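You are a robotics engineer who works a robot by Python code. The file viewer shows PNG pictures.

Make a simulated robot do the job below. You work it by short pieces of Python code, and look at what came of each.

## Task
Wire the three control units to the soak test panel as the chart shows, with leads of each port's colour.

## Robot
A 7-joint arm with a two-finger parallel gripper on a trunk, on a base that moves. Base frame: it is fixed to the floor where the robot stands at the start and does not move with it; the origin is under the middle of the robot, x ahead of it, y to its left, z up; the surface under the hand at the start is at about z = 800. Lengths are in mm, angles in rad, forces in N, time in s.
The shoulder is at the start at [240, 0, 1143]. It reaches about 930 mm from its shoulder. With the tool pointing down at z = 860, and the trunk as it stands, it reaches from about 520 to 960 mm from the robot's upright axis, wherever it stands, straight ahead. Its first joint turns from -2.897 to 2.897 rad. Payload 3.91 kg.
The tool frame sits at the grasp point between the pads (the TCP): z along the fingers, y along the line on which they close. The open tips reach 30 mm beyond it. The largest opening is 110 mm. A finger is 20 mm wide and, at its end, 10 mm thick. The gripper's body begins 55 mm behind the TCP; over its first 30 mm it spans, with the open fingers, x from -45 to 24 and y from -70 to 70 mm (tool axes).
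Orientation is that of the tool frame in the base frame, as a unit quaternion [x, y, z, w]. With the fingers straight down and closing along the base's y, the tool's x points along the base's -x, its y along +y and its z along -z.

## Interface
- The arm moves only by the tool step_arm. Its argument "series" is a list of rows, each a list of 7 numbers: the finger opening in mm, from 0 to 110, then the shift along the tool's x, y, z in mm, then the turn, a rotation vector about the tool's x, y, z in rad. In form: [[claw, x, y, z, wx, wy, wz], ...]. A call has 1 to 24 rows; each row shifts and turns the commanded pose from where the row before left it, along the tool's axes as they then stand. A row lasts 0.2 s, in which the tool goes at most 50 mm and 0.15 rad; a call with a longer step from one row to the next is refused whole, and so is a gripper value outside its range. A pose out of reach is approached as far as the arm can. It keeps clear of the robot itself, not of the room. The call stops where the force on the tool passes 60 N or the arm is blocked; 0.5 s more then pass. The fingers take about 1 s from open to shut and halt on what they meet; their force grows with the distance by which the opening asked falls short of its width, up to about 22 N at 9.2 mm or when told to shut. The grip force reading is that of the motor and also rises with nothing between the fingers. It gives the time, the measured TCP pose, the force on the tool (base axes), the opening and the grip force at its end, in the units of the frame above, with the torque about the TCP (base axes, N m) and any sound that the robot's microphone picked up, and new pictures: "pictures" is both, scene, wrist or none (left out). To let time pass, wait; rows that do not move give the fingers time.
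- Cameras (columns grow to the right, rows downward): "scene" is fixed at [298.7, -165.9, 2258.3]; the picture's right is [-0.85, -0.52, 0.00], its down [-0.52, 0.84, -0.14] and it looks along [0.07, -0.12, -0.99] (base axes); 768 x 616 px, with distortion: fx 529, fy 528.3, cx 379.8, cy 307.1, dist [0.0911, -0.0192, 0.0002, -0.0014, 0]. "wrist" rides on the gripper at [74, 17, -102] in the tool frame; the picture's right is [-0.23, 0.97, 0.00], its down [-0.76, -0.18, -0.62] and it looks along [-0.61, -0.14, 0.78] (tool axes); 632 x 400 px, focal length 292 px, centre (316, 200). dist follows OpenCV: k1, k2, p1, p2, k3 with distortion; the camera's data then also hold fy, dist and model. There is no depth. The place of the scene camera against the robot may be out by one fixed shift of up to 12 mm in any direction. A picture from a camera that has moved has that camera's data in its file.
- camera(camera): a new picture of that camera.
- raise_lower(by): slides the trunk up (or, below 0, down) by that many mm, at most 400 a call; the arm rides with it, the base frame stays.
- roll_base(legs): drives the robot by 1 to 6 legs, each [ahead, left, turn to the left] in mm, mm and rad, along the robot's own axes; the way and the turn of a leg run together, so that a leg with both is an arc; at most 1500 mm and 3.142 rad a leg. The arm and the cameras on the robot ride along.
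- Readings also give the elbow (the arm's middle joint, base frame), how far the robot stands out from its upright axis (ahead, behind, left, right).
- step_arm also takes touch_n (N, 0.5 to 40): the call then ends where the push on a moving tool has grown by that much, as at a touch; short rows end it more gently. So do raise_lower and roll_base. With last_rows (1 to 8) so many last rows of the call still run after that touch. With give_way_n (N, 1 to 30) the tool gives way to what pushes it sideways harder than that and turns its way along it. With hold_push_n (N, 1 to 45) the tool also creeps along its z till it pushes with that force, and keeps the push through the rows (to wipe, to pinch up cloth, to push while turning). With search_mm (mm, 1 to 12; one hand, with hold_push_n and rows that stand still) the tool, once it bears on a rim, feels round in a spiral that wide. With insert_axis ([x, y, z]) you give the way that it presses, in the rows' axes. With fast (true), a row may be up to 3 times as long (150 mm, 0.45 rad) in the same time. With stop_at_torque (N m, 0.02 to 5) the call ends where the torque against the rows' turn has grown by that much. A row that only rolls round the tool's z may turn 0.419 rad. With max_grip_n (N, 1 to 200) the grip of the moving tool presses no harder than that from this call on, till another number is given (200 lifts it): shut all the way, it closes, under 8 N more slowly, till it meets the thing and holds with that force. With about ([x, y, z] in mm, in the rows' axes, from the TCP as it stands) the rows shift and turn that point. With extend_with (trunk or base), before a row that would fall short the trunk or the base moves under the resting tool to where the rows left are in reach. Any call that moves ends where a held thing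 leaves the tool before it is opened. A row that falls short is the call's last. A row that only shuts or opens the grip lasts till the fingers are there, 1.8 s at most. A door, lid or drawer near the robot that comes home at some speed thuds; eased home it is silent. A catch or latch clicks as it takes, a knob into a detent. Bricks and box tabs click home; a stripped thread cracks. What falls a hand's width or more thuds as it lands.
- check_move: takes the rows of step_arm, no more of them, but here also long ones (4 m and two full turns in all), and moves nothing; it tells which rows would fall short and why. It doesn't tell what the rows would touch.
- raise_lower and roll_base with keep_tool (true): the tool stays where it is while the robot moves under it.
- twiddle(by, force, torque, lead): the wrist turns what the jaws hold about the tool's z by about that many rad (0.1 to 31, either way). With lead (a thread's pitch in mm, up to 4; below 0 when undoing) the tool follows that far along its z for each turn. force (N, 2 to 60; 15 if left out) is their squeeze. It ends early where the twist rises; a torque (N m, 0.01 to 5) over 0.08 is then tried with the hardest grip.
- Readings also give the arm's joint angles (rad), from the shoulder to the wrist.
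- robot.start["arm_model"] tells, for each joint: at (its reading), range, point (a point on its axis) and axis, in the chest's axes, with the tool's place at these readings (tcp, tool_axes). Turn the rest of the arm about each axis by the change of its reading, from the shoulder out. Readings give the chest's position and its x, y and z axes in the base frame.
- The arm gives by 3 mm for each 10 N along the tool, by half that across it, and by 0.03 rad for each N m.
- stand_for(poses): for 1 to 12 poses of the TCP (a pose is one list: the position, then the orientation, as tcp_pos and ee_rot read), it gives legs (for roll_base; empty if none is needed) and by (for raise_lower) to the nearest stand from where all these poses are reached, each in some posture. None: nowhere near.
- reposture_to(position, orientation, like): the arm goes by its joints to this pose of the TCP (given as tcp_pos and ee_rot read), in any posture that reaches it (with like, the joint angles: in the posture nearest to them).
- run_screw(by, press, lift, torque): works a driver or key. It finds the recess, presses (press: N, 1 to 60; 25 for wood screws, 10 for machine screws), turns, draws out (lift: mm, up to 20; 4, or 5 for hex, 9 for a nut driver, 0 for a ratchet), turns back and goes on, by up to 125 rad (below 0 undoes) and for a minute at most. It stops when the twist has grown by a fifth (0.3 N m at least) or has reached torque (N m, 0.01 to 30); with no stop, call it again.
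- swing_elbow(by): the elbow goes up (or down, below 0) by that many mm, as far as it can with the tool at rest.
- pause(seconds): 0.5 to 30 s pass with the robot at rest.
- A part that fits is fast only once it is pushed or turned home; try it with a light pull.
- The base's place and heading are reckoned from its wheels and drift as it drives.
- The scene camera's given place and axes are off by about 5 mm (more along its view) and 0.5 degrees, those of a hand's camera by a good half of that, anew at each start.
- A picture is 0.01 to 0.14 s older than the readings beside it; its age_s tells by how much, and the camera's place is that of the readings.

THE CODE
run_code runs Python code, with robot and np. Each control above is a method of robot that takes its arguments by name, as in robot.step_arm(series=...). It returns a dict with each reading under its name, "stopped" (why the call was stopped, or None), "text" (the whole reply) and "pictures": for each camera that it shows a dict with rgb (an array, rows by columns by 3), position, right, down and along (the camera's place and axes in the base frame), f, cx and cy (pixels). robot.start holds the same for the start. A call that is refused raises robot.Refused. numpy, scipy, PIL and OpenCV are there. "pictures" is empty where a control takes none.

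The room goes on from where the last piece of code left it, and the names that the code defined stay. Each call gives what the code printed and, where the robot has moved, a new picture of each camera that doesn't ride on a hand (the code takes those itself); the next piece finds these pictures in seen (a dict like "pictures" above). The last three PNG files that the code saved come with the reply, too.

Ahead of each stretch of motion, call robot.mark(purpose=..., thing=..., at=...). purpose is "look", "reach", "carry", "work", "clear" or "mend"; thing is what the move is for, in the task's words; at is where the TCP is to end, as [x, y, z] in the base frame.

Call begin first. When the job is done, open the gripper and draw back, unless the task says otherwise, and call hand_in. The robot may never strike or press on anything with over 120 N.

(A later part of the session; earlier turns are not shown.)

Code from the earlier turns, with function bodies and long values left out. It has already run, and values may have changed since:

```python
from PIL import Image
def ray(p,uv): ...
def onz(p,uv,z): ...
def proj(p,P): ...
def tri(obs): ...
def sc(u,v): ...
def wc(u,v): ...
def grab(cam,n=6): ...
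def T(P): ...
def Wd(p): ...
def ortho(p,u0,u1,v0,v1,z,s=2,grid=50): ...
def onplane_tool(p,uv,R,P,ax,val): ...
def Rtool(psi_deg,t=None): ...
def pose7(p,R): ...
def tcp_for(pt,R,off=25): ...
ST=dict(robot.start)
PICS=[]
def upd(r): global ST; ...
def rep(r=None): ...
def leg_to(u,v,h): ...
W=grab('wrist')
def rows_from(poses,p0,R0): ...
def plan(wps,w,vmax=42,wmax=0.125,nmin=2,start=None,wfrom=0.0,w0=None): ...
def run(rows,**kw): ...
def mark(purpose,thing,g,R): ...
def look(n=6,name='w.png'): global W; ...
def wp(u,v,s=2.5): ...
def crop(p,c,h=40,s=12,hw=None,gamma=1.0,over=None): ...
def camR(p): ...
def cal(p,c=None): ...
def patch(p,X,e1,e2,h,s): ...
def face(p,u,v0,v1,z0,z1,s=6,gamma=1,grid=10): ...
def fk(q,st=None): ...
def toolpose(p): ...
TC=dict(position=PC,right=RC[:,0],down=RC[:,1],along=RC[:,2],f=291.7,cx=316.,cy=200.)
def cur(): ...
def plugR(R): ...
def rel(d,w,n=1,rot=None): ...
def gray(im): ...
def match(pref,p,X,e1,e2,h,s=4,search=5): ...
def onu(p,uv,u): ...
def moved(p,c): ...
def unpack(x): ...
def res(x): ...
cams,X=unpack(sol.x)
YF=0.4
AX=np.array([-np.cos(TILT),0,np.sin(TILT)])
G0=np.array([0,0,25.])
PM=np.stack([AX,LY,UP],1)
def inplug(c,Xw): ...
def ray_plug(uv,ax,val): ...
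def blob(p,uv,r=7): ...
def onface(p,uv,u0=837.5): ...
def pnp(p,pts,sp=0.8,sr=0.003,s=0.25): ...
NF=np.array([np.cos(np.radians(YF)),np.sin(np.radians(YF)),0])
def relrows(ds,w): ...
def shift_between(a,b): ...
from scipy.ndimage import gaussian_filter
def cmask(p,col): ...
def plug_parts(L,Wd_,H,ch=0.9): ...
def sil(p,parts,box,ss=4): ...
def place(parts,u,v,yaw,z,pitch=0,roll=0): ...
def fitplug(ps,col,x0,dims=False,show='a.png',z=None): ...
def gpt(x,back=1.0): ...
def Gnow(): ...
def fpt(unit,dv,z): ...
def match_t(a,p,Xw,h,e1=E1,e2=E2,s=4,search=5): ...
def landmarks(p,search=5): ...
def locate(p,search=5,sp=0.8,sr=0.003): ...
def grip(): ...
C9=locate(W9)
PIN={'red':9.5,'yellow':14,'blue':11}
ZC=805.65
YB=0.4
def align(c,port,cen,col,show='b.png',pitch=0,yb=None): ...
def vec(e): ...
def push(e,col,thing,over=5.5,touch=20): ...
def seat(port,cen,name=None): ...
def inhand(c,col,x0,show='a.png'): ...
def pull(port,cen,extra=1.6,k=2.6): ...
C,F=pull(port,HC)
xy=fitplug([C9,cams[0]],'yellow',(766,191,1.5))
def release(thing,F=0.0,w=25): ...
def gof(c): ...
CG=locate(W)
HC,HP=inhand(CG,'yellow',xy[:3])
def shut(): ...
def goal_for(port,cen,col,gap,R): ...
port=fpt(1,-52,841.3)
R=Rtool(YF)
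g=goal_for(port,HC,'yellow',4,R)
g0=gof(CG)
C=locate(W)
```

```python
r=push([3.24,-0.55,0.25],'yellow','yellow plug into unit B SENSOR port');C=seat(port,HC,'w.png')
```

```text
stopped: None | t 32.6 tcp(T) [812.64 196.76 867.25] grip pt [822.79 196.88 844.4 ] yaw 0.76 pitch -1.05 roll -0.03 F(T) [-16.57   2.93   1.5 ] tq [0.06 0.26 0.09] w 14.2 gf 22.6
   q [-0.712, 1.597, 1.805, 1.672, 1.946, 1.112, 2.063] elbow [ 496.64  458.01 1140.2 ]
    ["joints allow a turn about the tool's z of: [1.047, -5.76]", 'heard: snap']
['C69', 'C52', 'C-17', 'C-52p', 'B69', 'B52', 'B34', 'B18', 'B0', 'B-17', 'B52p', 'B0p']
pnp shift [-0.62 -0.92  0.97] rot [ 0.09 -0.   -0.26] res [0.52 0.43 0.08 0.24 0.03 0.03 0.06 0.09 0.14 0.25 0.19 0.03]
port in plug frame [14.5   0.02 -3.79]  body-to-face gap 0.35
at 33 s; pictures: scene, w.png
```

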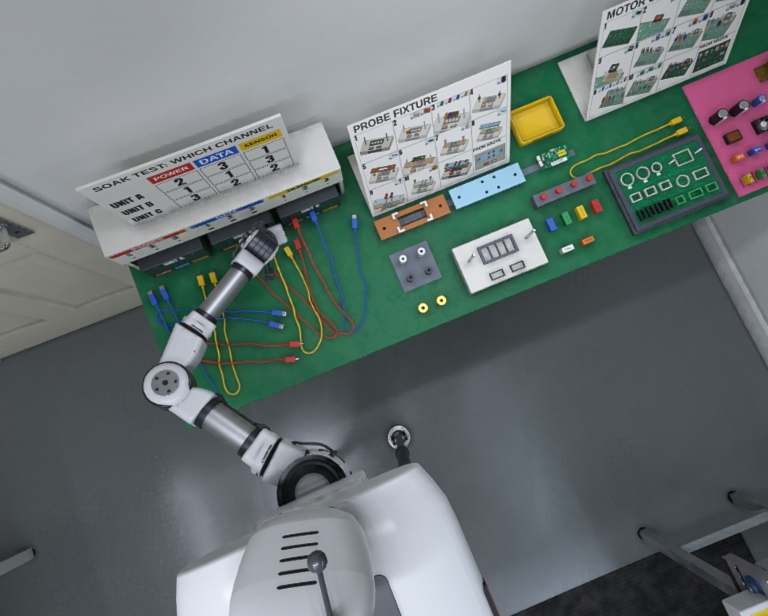

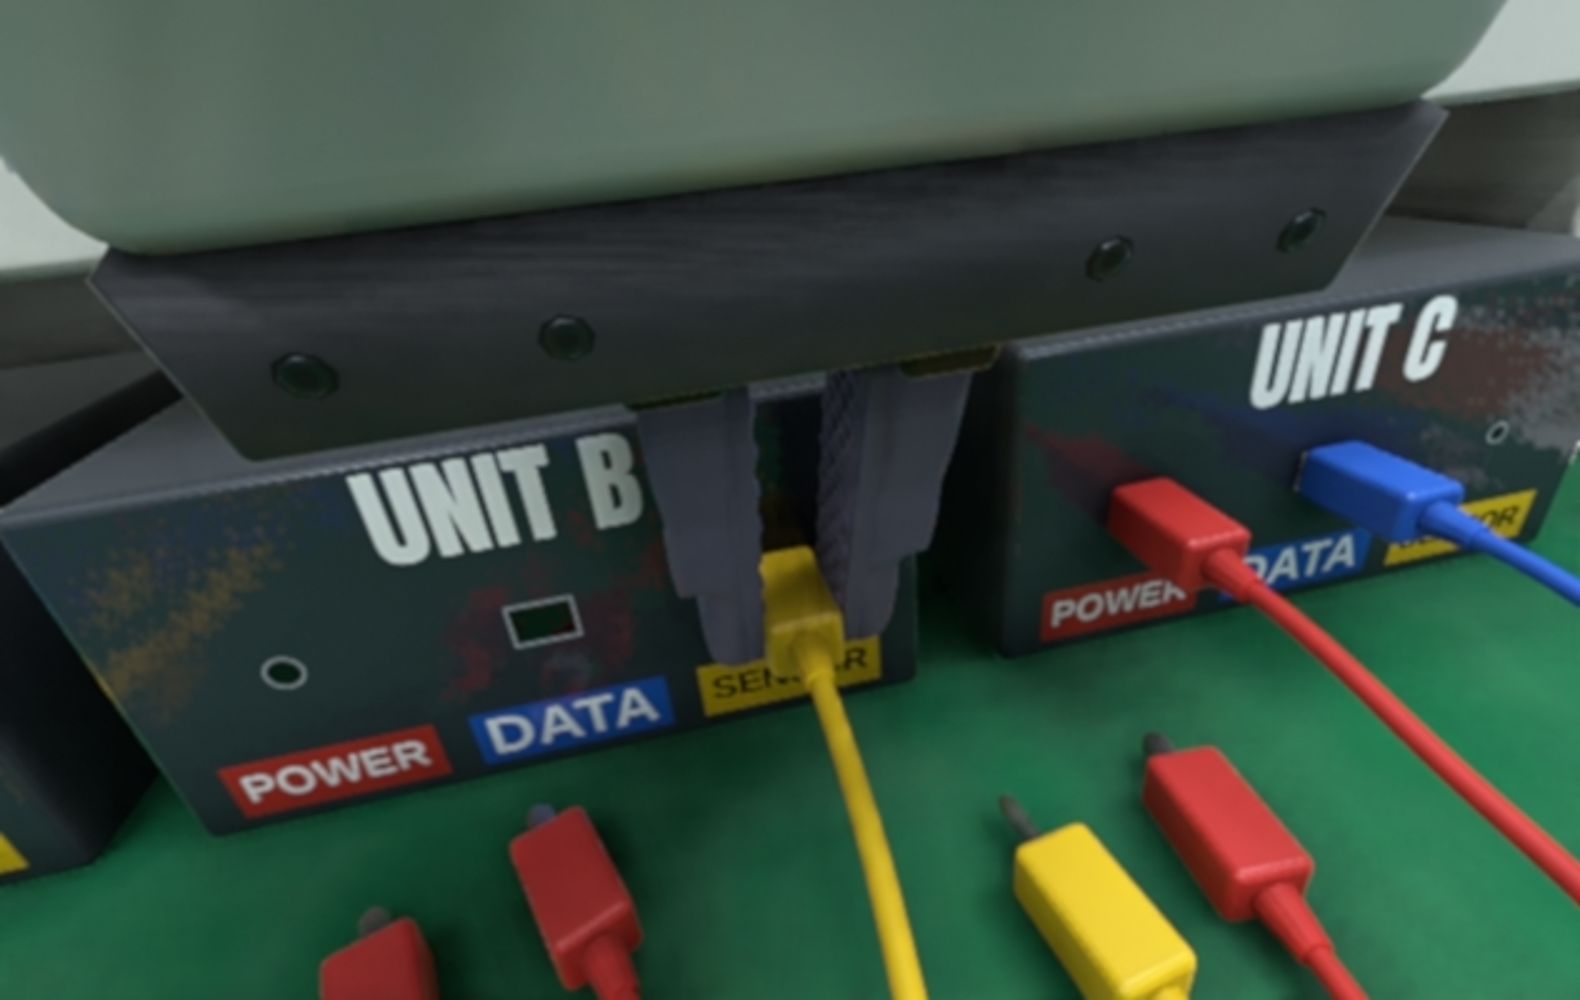

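```python
C,F=pull(port,HC)
xr1=fitplug([CG],'red',(783,280,20));xr1b=fitplug([CG],'red',(798,250,22),show='b.png')
S=grab('scene',6);Image.fromarray(ortho(S,380,1000,-200,650,803,1.8)).save('c.png')
```

```text
stopped: None | t 33.2 tcp(T) [812.14 196.42 868.24] grip pt [822.78 196.44 845.62] yaw 0.60 pitch 0.20 roll -0.22 F(T) [ 4.62 -0.24  0.6 ] tq [ 0.   -0.16  0.  ] w 14.2 gf 22.8
   q [-0.724, 1.595, 1.808, 1.695, 1.974, 1.103, 2.042] elbow [ 492.11  459.66 1136.  ]
    ["joints allow a turn about the tool's z of: [1.047, -5.76]"]
['C69', 'C52', 'C-17', 'C-52p', 'B69', 'B52', 'B34', 'B18', 'B0', 'B-17', 'B52p', 'B0p']
pnp shift [-0.48 -0.67 -0.27] rot [ 0.17  0.16 -0.21] res [0.53 0.42 0.1  0.29 0.08 0.02 0.09 0.09 0.16 0.29 0.17 0.05]
port in plug frame [14.52  0.02 -3.65]  body-to-face gap 0.37
pull force 4.6
red [782.31 277.64  19.57]
red [799.17 247.58  22.89]
at 33 s; pictures: scene, a.png, b.png, c.png
```

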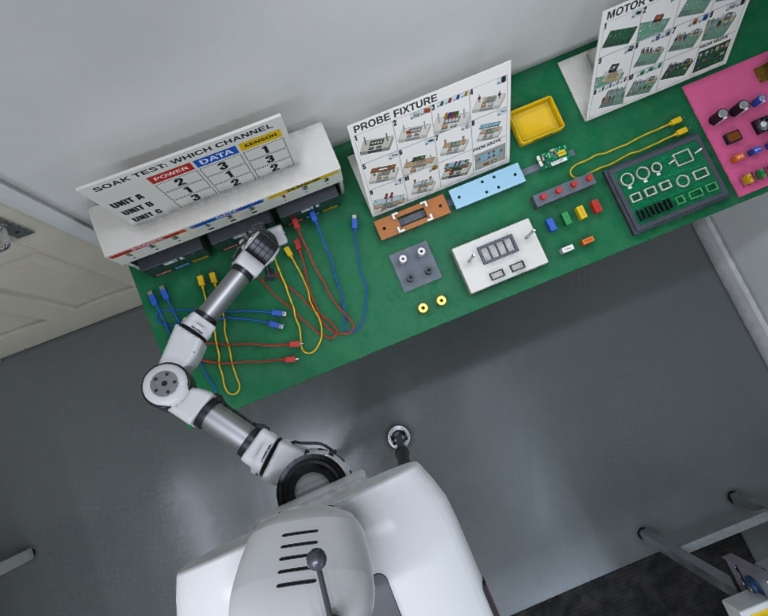

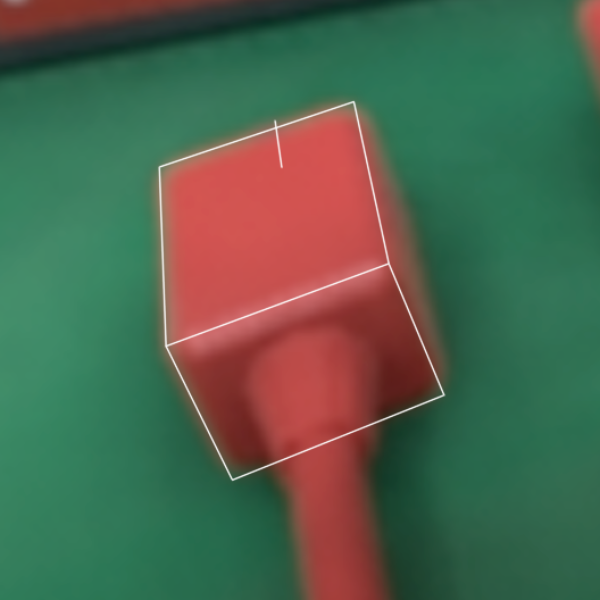

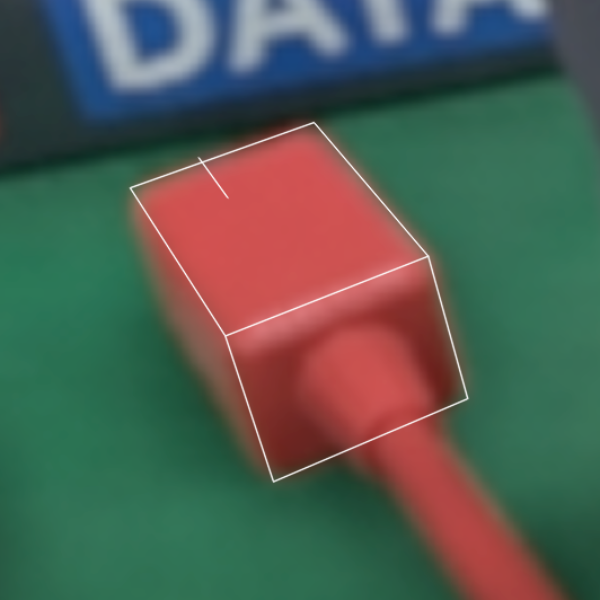

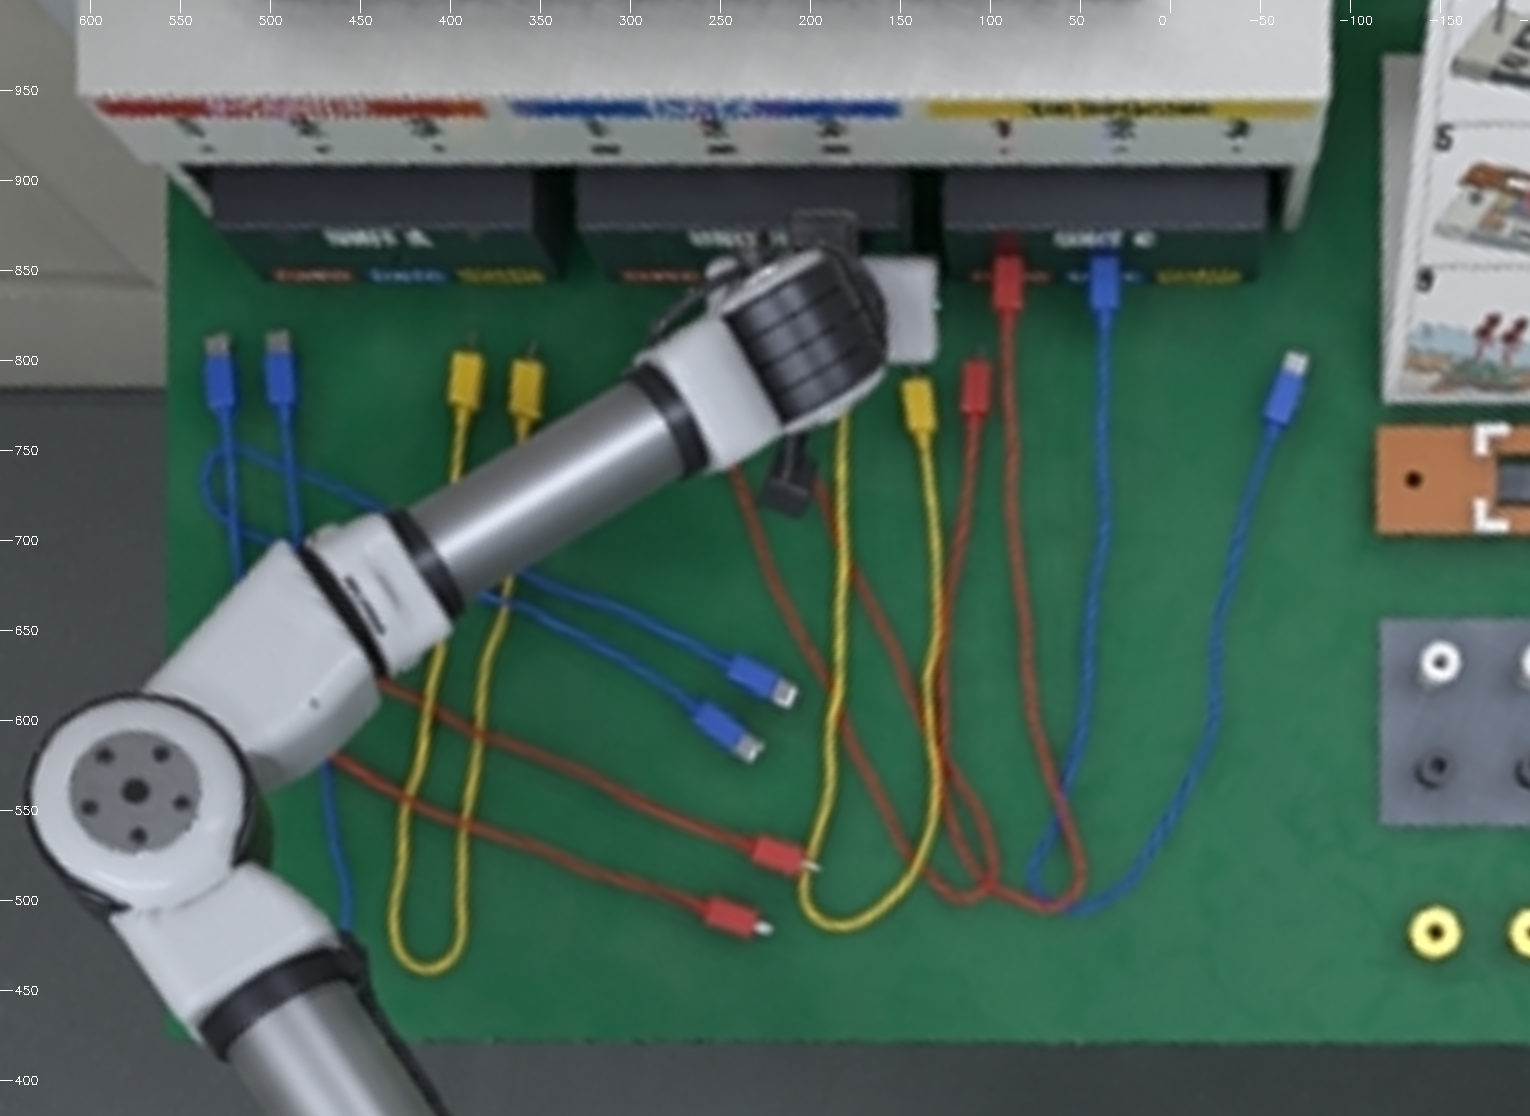

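```python
YB=0.25
C=release('yellow plug in unit B SENSOR port',F)
x=xr1.copy();x[2]=20
g=gpt(x);R=Rtool(x[2]);g0=gof(C)
mark('reach','red lead for unit B',g,R)
r=run(plan([(g0+[-10,0,22],Rtool(YF)),((790,258,862),Rtool(14)),(g+[0,0,22],R),(g,R)],25,vmax=30,start=toolpose(C)));look()
CG=locate(W);HC,HP=inhand(CG,'red',x[:3])
```

```text
['C69', 'C52', 'C-17', 'C-52p', 'B69', 'B52', 'B34', 'B18', 'B0', 'B-17', 'B52p', 'B0p']
pnp shift [-0.53 -0.68  0.01] rot [ 0.08  0.09 -0.09] res [0.53 0.44 0.13 0.35 0.07 0.01 0.06 0.08 0.16 0.27 0.17 0.04]
stopped: None | t 35.9 tcp(T) [773.83 275.03 832.29] grip pt [783.72 278.67 809.62] yaw 20.09 pitch -0.08 roll 0.06 F(T) [-0.1  0.3 -0.4] tq [-0.02  0.01  0.03] w 24.9 gf 0.0
   q [-0.862, 1.56, 1.876, 1.796, 2.101, 1.18, 1.71] elbow [ 456.97  498.79 1126.3 ]
    ["joints allow a turn about the tool's z of: [1.571, -5.411]"]
['C69', 'B34', 'B-52', 'A69', 'A52', 'A34', 'A18', 'A0', 'A-17', 'A-38', 'A-52', 'A-68', 'A52p']
pnp shift [-1.17 -1.65  0.42] rot [ 0.05  0.01 -0.35] res [0.27 0.49 0.2  0.11 0.05 0.11 0.04 0.13 0.13 0.17 0.25 0.28 0.43]
red [781.25 277.15  19.45]
G [782.68 276.35 810.04] in hand centre [-0.67  1.23 -4.09] yaw -0.29 pitch 0.08
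at 36 s; pictures: scene, w.png, a.png
```

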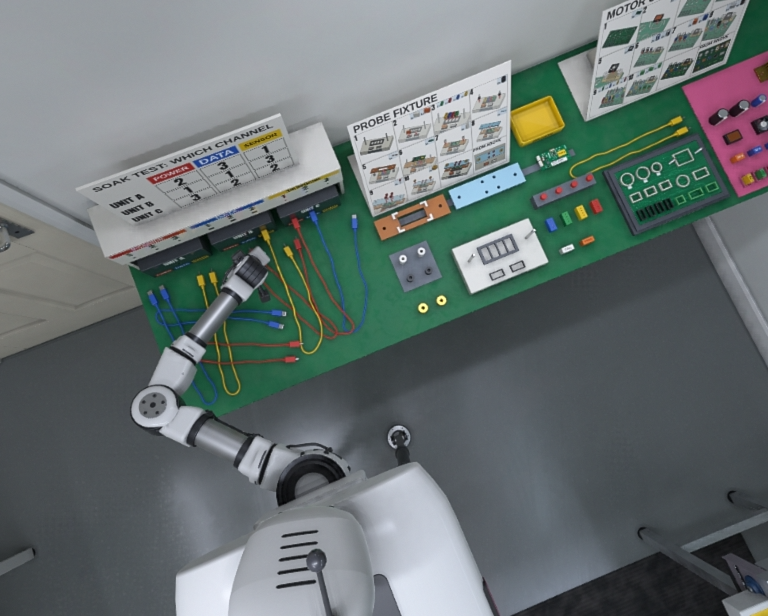

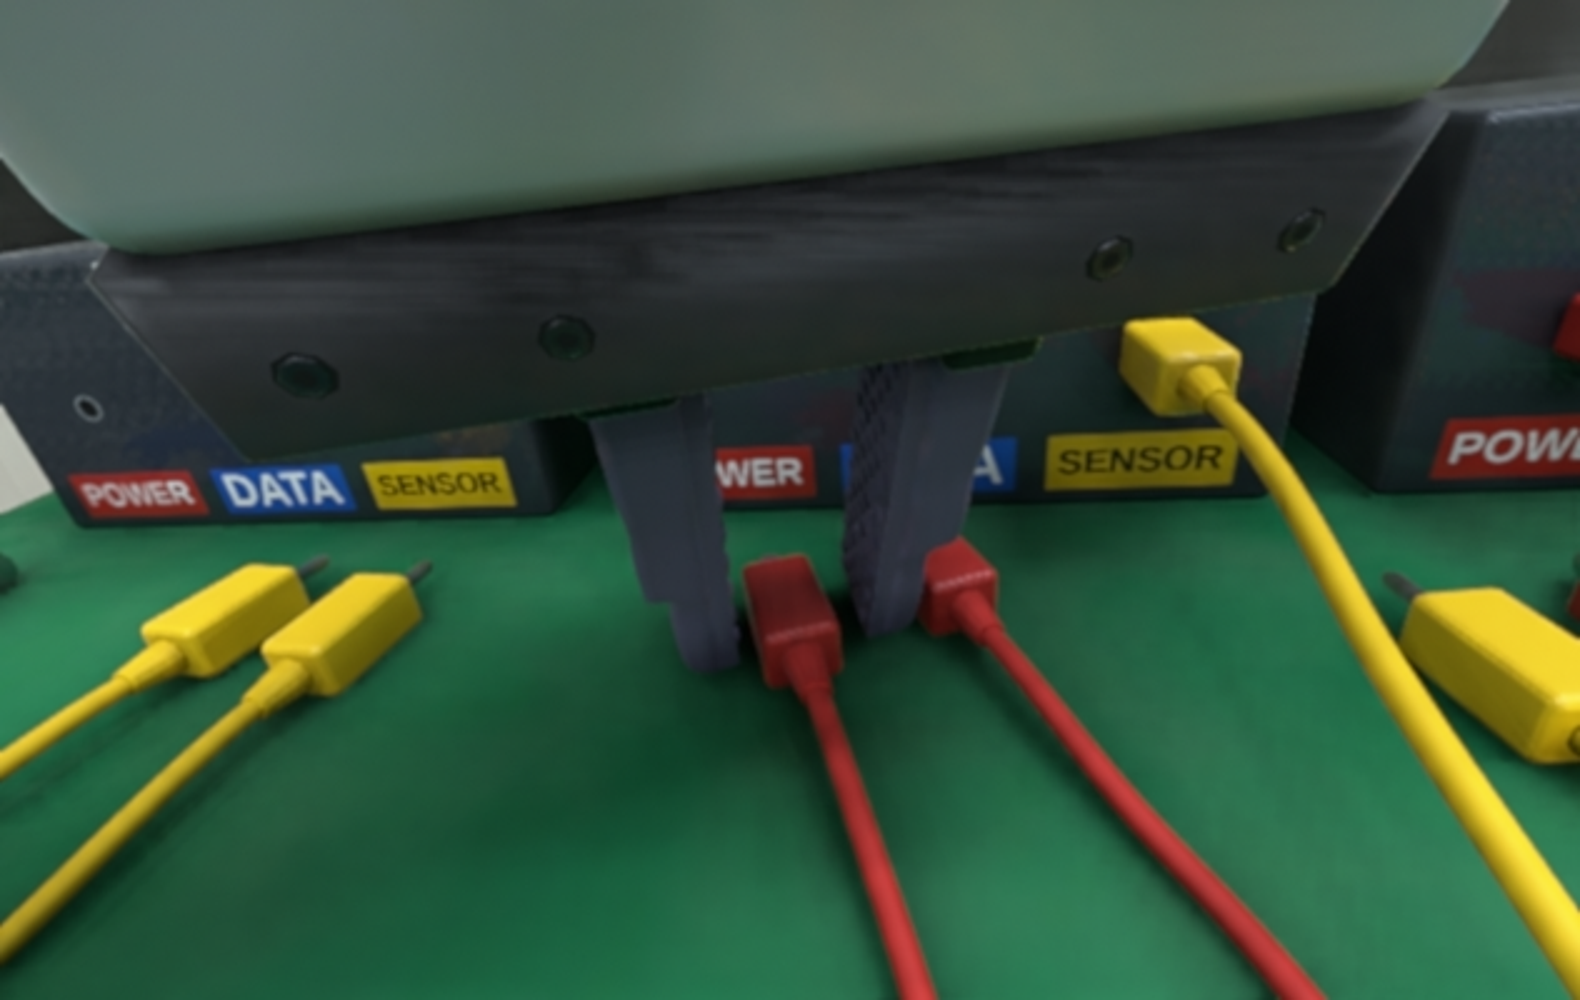

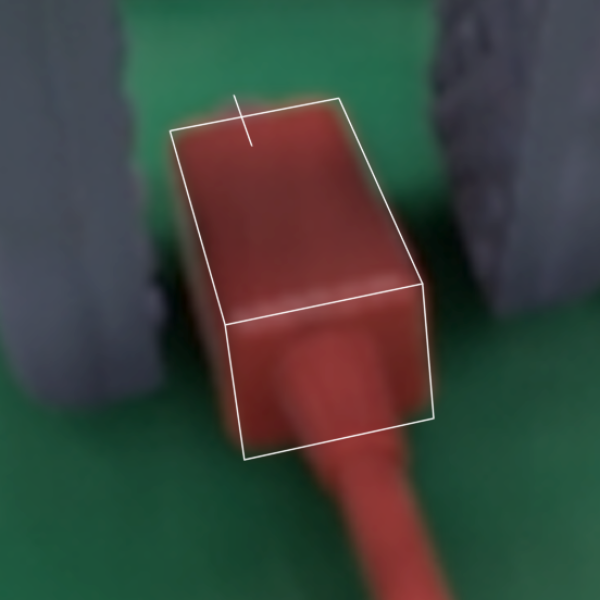

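```python
def grasp(c,cen,want=1.3):
    P,R=toolpose(c);Xw=P+R@(G0+PM@cen);A=R@AX
    d=np.array([cen[0]-want,cen[1]-YB,0.]);dz=809.7-gof(c)[2]
    if abs(dz)>0.7: d[2]=dz
    rows=[]
    if np.linalg.norm(d)>1.3: rows.append([ST['width']]+[float(k) for k in PM@d]+[0,0,0])
    r=upd(robot.step_arm(series=rows+[[0,0,0,0,0,0,0]]));print('width',r['width'],'grip',r['gripper_force'],'F',T(r['ft_force']))
    look(4,name=None);c2=locate(W);cen2=inplug(c2,Xw);a=PM.T@toolpose(c2)[1].T@np.r_[A[:2],0];pit=np.degrees(np.arcsin(a[2]))
    print('in hand',cen2,'pitch %.2f'%pit);return c2,cen2,pit
CG,HC,HP=grasp(CG,HC)
port=fpt(1,52,841.3);R=Rtool(YF)
g=goal_for(port,HC,'red',4.5,R);print(g)
mark('carry','red lead to unit B POWER port',g,R)
g0=gof(CG)
r=run(plan([(g0+[3,2,20],Rtool(14)),(g+[-12,-2,-1],Rtool(3)),(g,R)],0,vmax=22,start=toolpose(CG)));look()
C=locate(W);e=align(C,port,HC,'red',pitch=HP)
```

```text
width 14.1 grip 21.9 F [-0.34  0.13  0.4 ]
['C69', 'B34', 'B-17', 'B-52', 'A69', 'A52', 'A34', 'A18', 'A0', 'A-17', 'A-52', 'A-68', 'A52p']
pnp shift [-1.33 -1.29  0.49] rot [ 0.09  0.01 -0.34] res [0.25 0.42 0.09 0.22 0.11 0.01 0.07 0.02 0.08 0.16 0.19 0.31 0.32]
in hand [ 2.09  0.59 -4.41] pitch 0.05
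[806.72 299.24 845.71]
stopped: None | t 38.5 tcp(T) [796.53 300.65 869.26] grip pt [807.15 300.83 846.62] yaw 1.08 pitch 0.14 roll -0.05 F(T) [-0.42  0.07 -0.1 ] tq [-0.02 -0.    0.01] w 14.0 gf 22.6
   q [-0.946, 1.625, 1.836, 1.751, 1.929, 1.012, 2.197] elbow [ 436.4   521.05 1151.8 ]
    ["joints allow a turn about the tool's z of: [0.873, -5.934]"]
['C69', 'C34', 'B18', 'B0', 'B-17', 'B-38', 'B-52', 'B0p', 'A18', 'A0', 'A-17', 'A-38', 'A-52', 'A-68', 'A0p', 'A-52p']
pnp shift [-0.98 -0.02  0.19] rot [ 0.08  0.05 -0.27] res [0.28 0.06 0.1  0.04 0.1  0.18 0.22 0.29 0.06 0.15 0.23 0.2  0.21 0.29 0.3  0.22]
G [806.02 300.36 846.69] to go (in, left, up): [ 5.18 -1.31 -1.05]
at 38 s; pictures: scene, w.png, b.png
```

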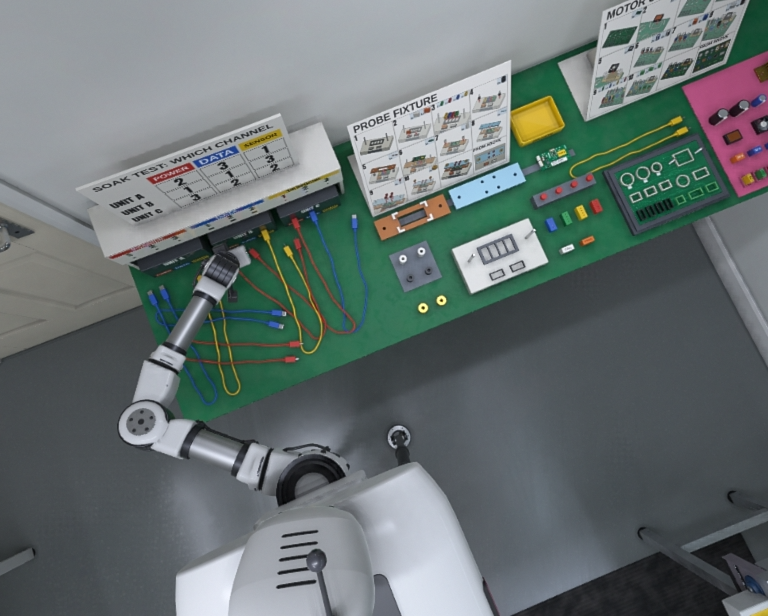

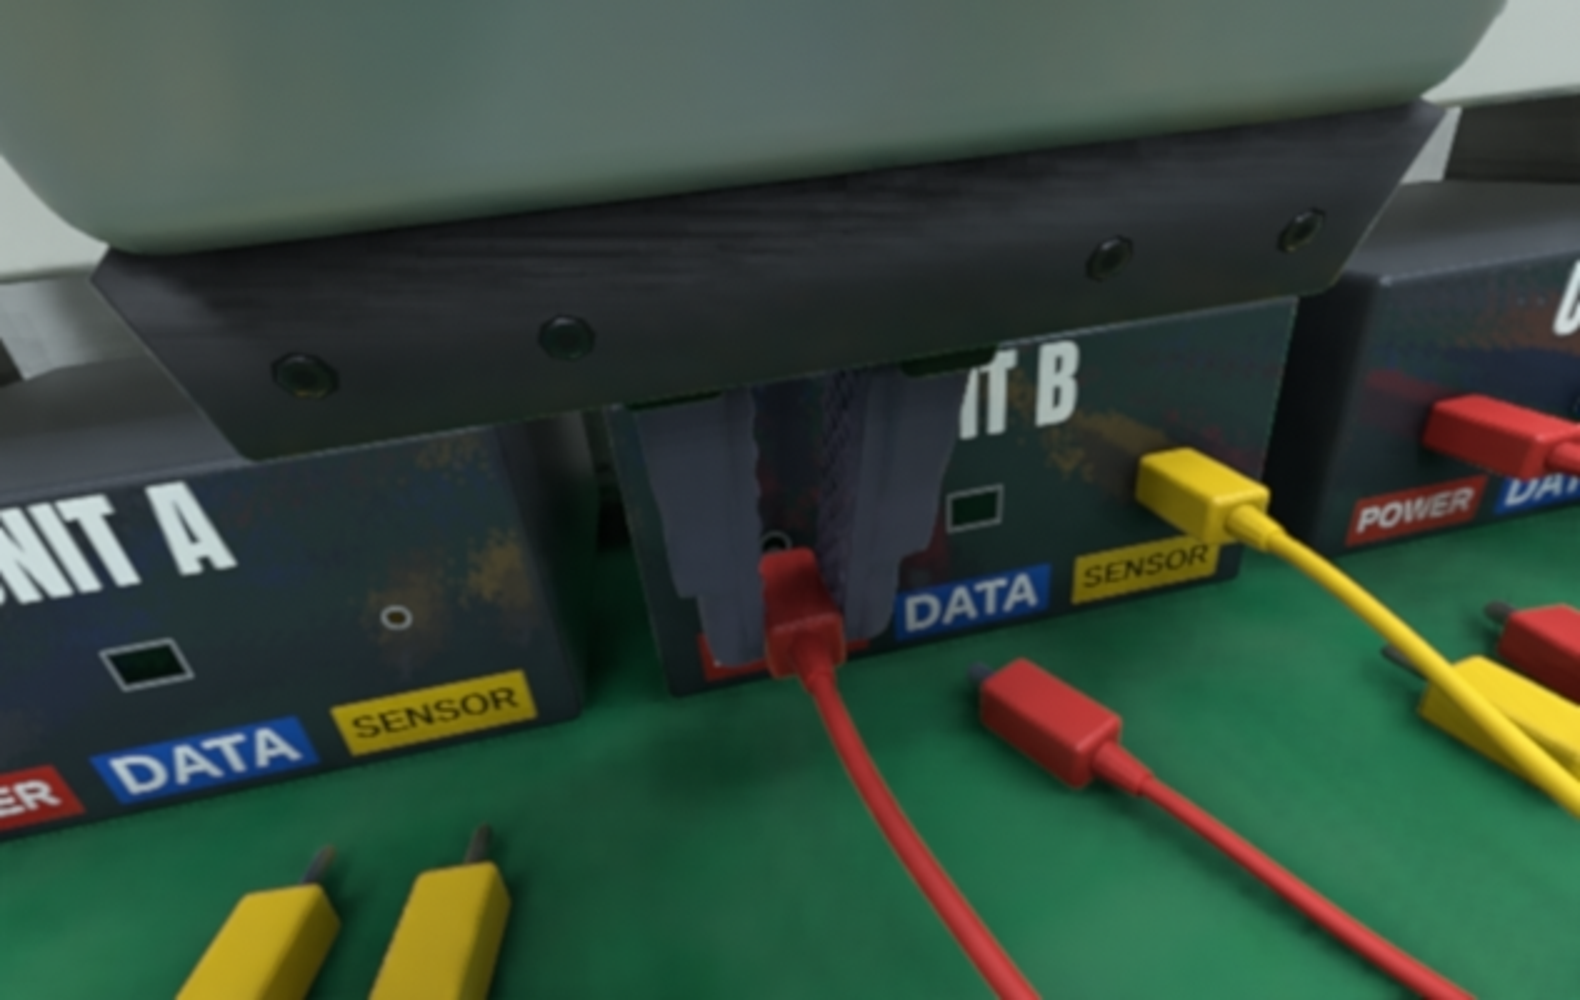

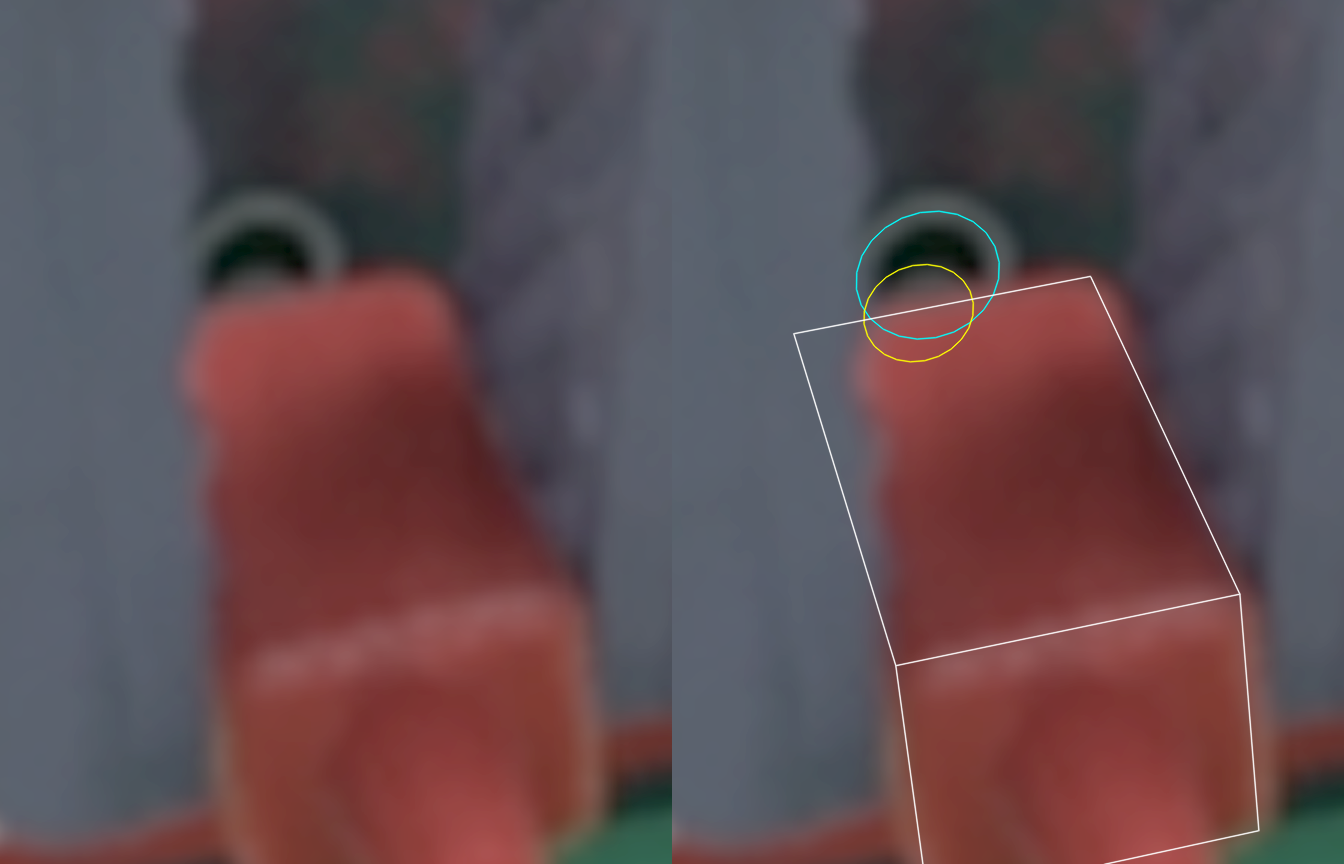

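```python
from scipy.ndimage import map_coordinates
def front_z(p,col,a,y=(-4,-3,-2)):
    zs=np.arange(-2,8,0.05);out=[]
    for yy in y:
        pts=np.stack([np.full_like(zs,a),np.full_like(zs,yy),zs],1)@PM.T+G0;q=proj(TC,pts)
        im=np.stack([map_coordinates(p['rgb'][...,k].astype(float),[q[:,1],q[:,0]],order=1) for k in range(3)],1)
        s={'red':im[:,0]-im[:,1],'yellow':im[:,0]-im[:,2],'blue':im[:,2]-im[:,0]}[col]
        gr=np.diff(gaussian_filter(s,4));out.append(zs[np.argmin(gr)])
    return float(np.mean(out))
def pic_at(i): return PICS[i][0]
for i,(p,_,w) in enumerate(PICS):
    if w<15: print(i,[round(front_z(p,c,a),2) for c,a in (('blue',12.96),('red',14.9),('yellow',14.5))])
print(front_z(W,'red',HC[0]+13))
```

```text
4 [1.82, 5.73, 6.07]
5 [2.18, -1.57, -1.63]
6 [2.1, 1.38, -1.68]
7 [2.3, -1.7, -1.63]
8 [2.42, -1.57, -1.67]
10 [-1.32, 3.47, 3.73]
11 [-0.73, 3.68, 3.87]
12 [-1.22, 3.65, 3.85]
13 [-0.25, 3.7, 3.92]
14 [-0.9, 3.72, 3.9]
17 [-1.55, 2.62, 2.68]
18 [-1.37, 2.27, 2.93]
19 [-1.58, 2.48, 2.93]
22 [-0.35, 1.98, 2.33]
23 [-1.18, 2.12, 2.33]
2.0000000000000036
at 38 s; pictures: none, as the robot has not moved
```

```python
def refine(p,cen,col):
    z=front_z(p,col,cen[0]+13)-6.55;print('height from edge %.2f, from bench %.2f'%(z,cen[2]));return np.array([cen[0],cen[1],z])
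def push(e,col,thing,over=5.0,touch=20):
    tot=e[0]+PIN[col]+over;first=max(min(e[0]-2.2,2.6),0.3)
    n=int(np.ceil((tot-first-1.2)/2.6))
    mark('work',thing,Gnow()+vec([e[0]+PIN[col],e[1],e[2]]),cur()[1])
    r=run(relrows([vec([first,e[1],e[2]]),NF*1.2]+[NF*(tot-first-1.2)/n]*n,0),touch_n=touch);return r
HC=refine(W,HC,'red');e=align(C,port,HC,'red',pitch=HP,show=None)
r=push(e,'red','red plug into unit B POWER port');C=seat(port,HC,'w.png')
```

```text
height from edge -4.55, from bench -4.41
G [806.02 300.36 846.69] to go (in, left, up): [ 5.18 -1.31 -0.9 ]
stopped: None | t 40.6 tcp(T) [811.48 299.71 867.44] grip pt [821.82 299.88 844.68] yaw 0.81 pitch -0.57 roll 0.07 F(T) [-13.48   1.22   3.6 ] tq [0.01 0.19 0.05] w 14.0 gf 22.1
   q [-0.906, 1.592, 1.824, 1.672, 1.915, 1.026, 2.25] elbow [ 445.43  509.44 1141.4 ]
    ["joints allow a turn about the tool's z of: [0.873, -5.934]", 'heard: snap']
['C69', 'C34', 'B69', 'B18', 'B0', 'B-17', 'B-38', 'B-52', 'B0p', 'A0', 'A-17', 'A-52', 'A-68', 'A-52p']
pnp shift [-0.45 -0.41  0.8 ] rot [ 0.08 -0.   -0.18] res [0.22 0.04 0.51 0.2  0.05 0.11 0.18 0.24 0.36 0.08 0.1  0.16 0.25 0.22]
port in plug frame [14.52  0.32 -4.02]  body-to-face gap -0.56
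at 41 s; pictures: scene, w.png
```

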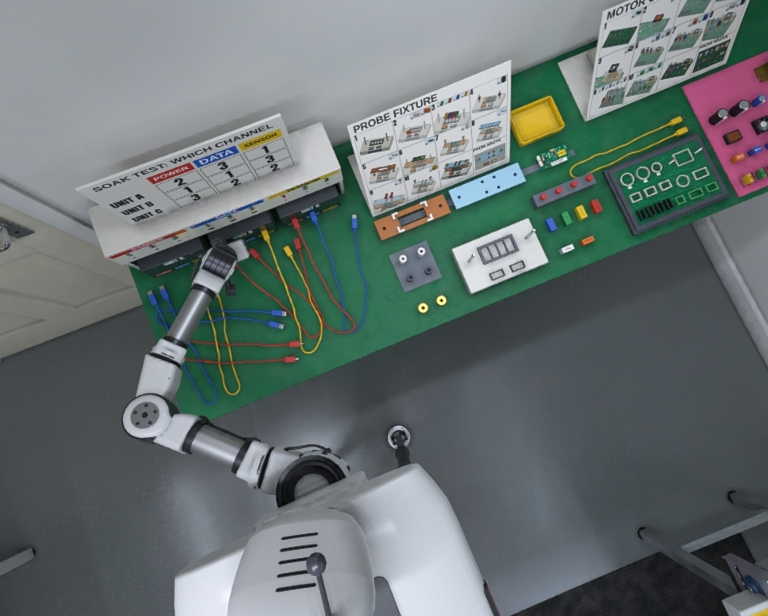

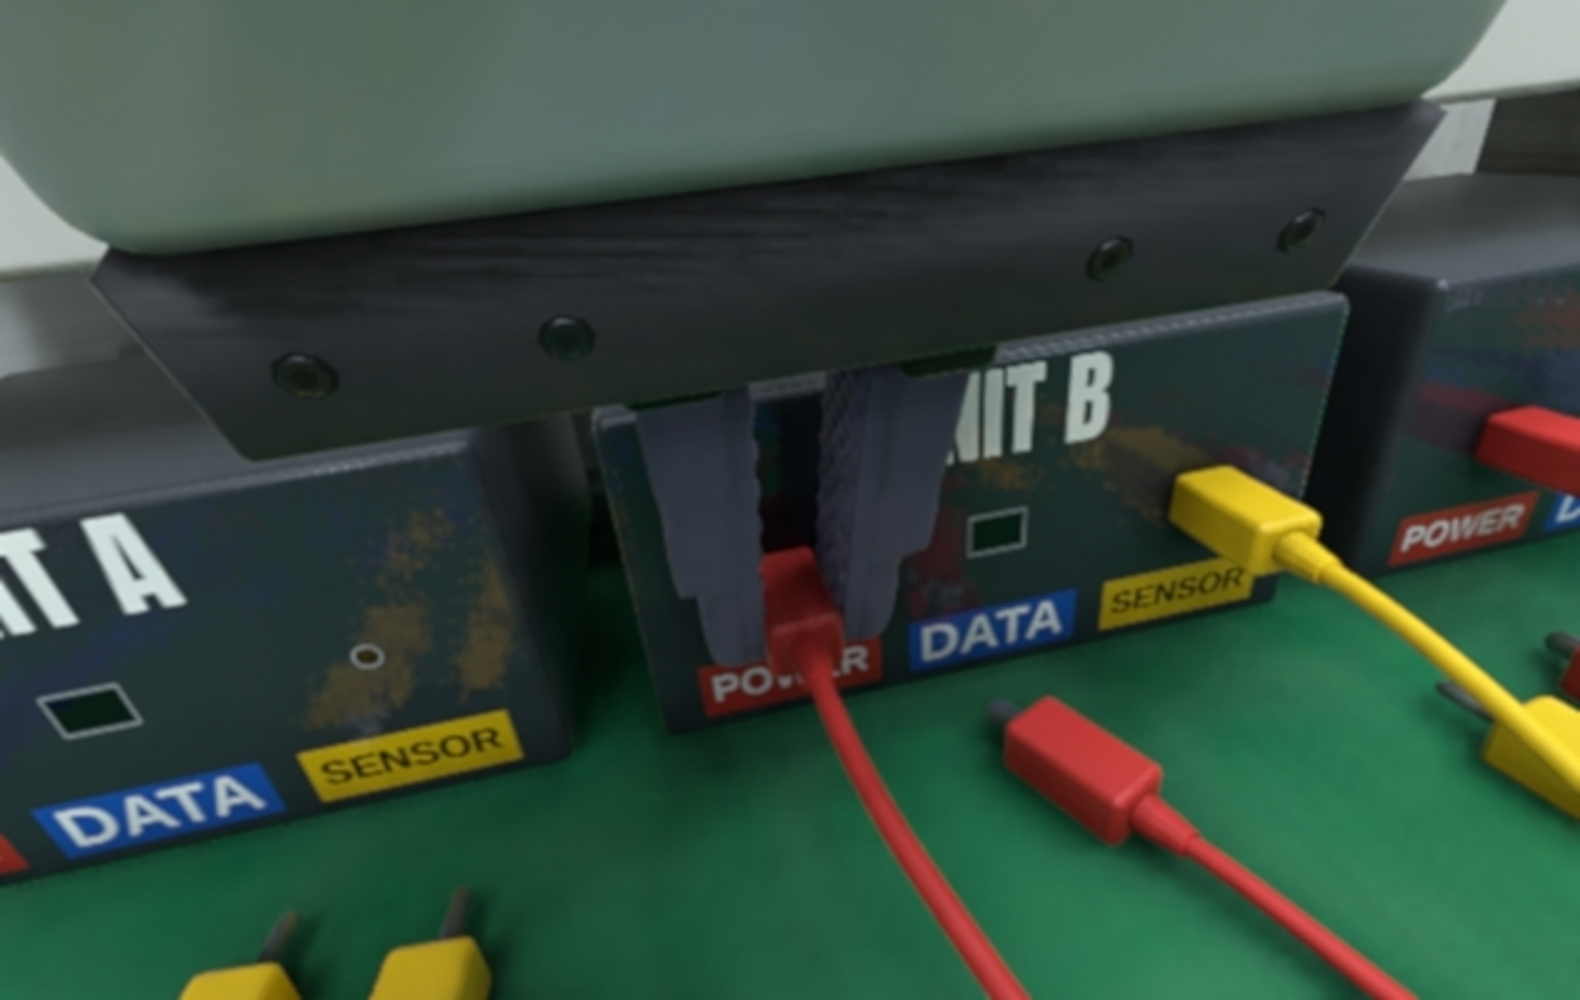

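```python
CG1=CG
C,F=pull(port,HC)
xy1=fitplug([CG],'yellow',(778,378,-3));xy1b=fitplug([CG],'yellow',(780,410,-6),show='b.png')
```

```text
stopped: None | t 41.2 tcp(T) [809.85 299.84 868.49] grip pt [820.53 299.98 845.88] yaw 0.68 pitch 0.27 roll 0.03 F(T) [2.95 1.89 0.7 ] tq [ 0.03 -0.11  0.03] w 14.0 gf 21.7
   q [-0.916, 1.592, 1.826, 1.688, 1.936, 1.018, 2.236] elbow [ 446.15  513.05 1144.8 ]
    ["joints allow a turn about the tool's z of: [0.873, -5.934]"]
['C69', 'C34', 'B69', 'B18', 'B0', 'B-17', 'B-38', 'B-52', 'B0p', 'A0', 'A-17', 'A-52', 'A-68', 'A-52p']
pnp shift [ 0.8  -0.7  -0.48] rot [ 0.15  0.07 -0.14] res [0.22 0.06 0.47 0.16 0.07 0.08 0.19 0.25 0.35 0.11 0.08 0.14 0.29 0.26]
port in plug frame [14.6   0.34 -3.97]  body-to-face gap -0.49
pull force 3.0
yellow [776.12 376.15  -7.13]
yellow [780.44 409.   -15.19]
at 41 s; pictures: scene, a.png, b.png
```

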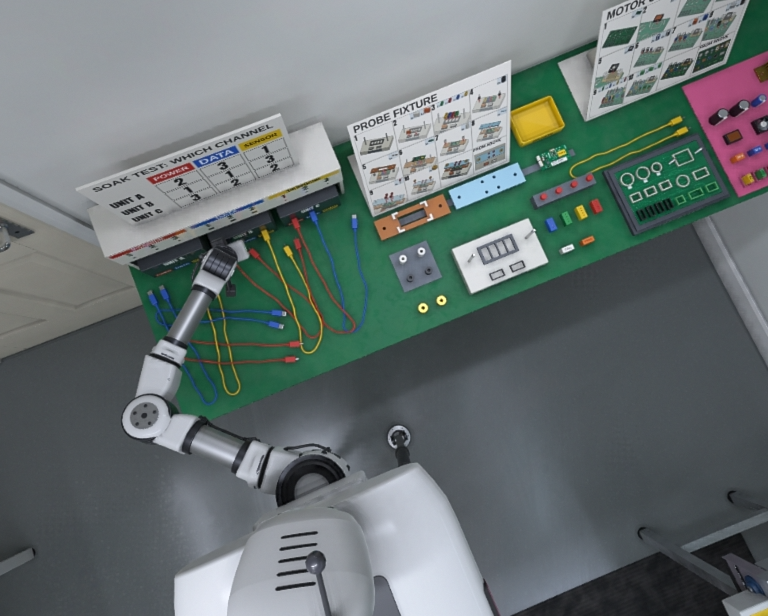

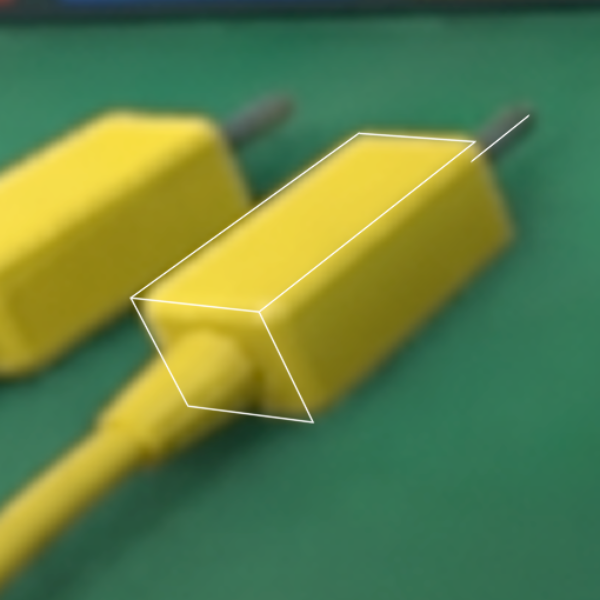

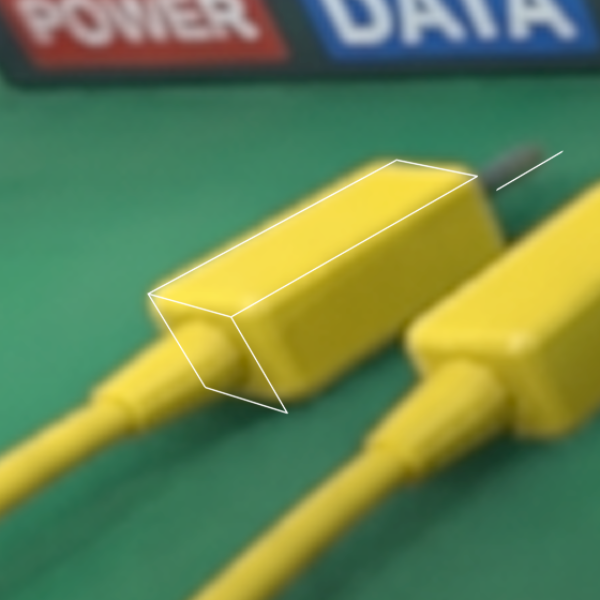

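```python
C=release('red plug in unit B POWER port',F)
x=np.array([776.2,375.6,-4.5])
g=gpt(x);R=Rtool(x[2]);g0=gof(C)
mark('reach','yellow lead for unit A',g,R)
r=run(plan([(g0+[-10,0,22],Rtool(YF)),((786,356,862),Rtool(-3)),(g+[0,0,22],R),(g,R)],25,vmax=30,start=toolpose(C)));look()
CG=locate(W);HC,HP=inhand(CG,'yellow',x[:3])
```

```text
['C69', 'B69', 'B18', 'B0', 'B-17', 'B-38', 'B-52', 'B0p', 'A0', 'A-17', 'A-52', 'A-68', 'A-52p']
pnp shift [-1.04 -0.76  1.05] rot [ 0.02 -0.01 -0.15] res [0.22 0.56 0.2  0.04 0.13 0.15 0.28 0.4  0.08 0.14 0.17 0.22 0.32]
stopped: None | t 43.9 tcp(T) [762.56 377.53 834.15] grip pt [773.01 376.6  811.46] yaw -4.09 pitch -0.19 roll -0.45 F(T) [-1.22 -0.02  0.1 ] tq [ 0.01 -0.   -0.01] w 24.9 gf 0.0
   q [-1.14, 1.58, 1.881, 1.777, 1.906, 0.904, 2.452] elbow [ 377.98  558.38 1130.6 ]
    ["joints allow a turn about the tool's z of: [0.698, -6.283]"]
['B34', 'B18', 'B-68', 'A69', 'A52', 'A34', 'A18', 'A0', 'A-17', 'A-68', 'A52p']
pnp shift [ 0.23 -0.25 -0.03] rot [-0.04 -0.01 -0.14] res [0.29 0.5  0.22 0.02 0.01 0.02 0.05 0.11 0.12 0.26 0.26]
yellow [775.24 374.05  -4.62]
G [773.19 376.   811.48] in hand centre [ 2.6  -1.74 -5.54] yaw -0.39 pitch 0.17
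at 44 s; pictures: scene, w.png, a.png
```

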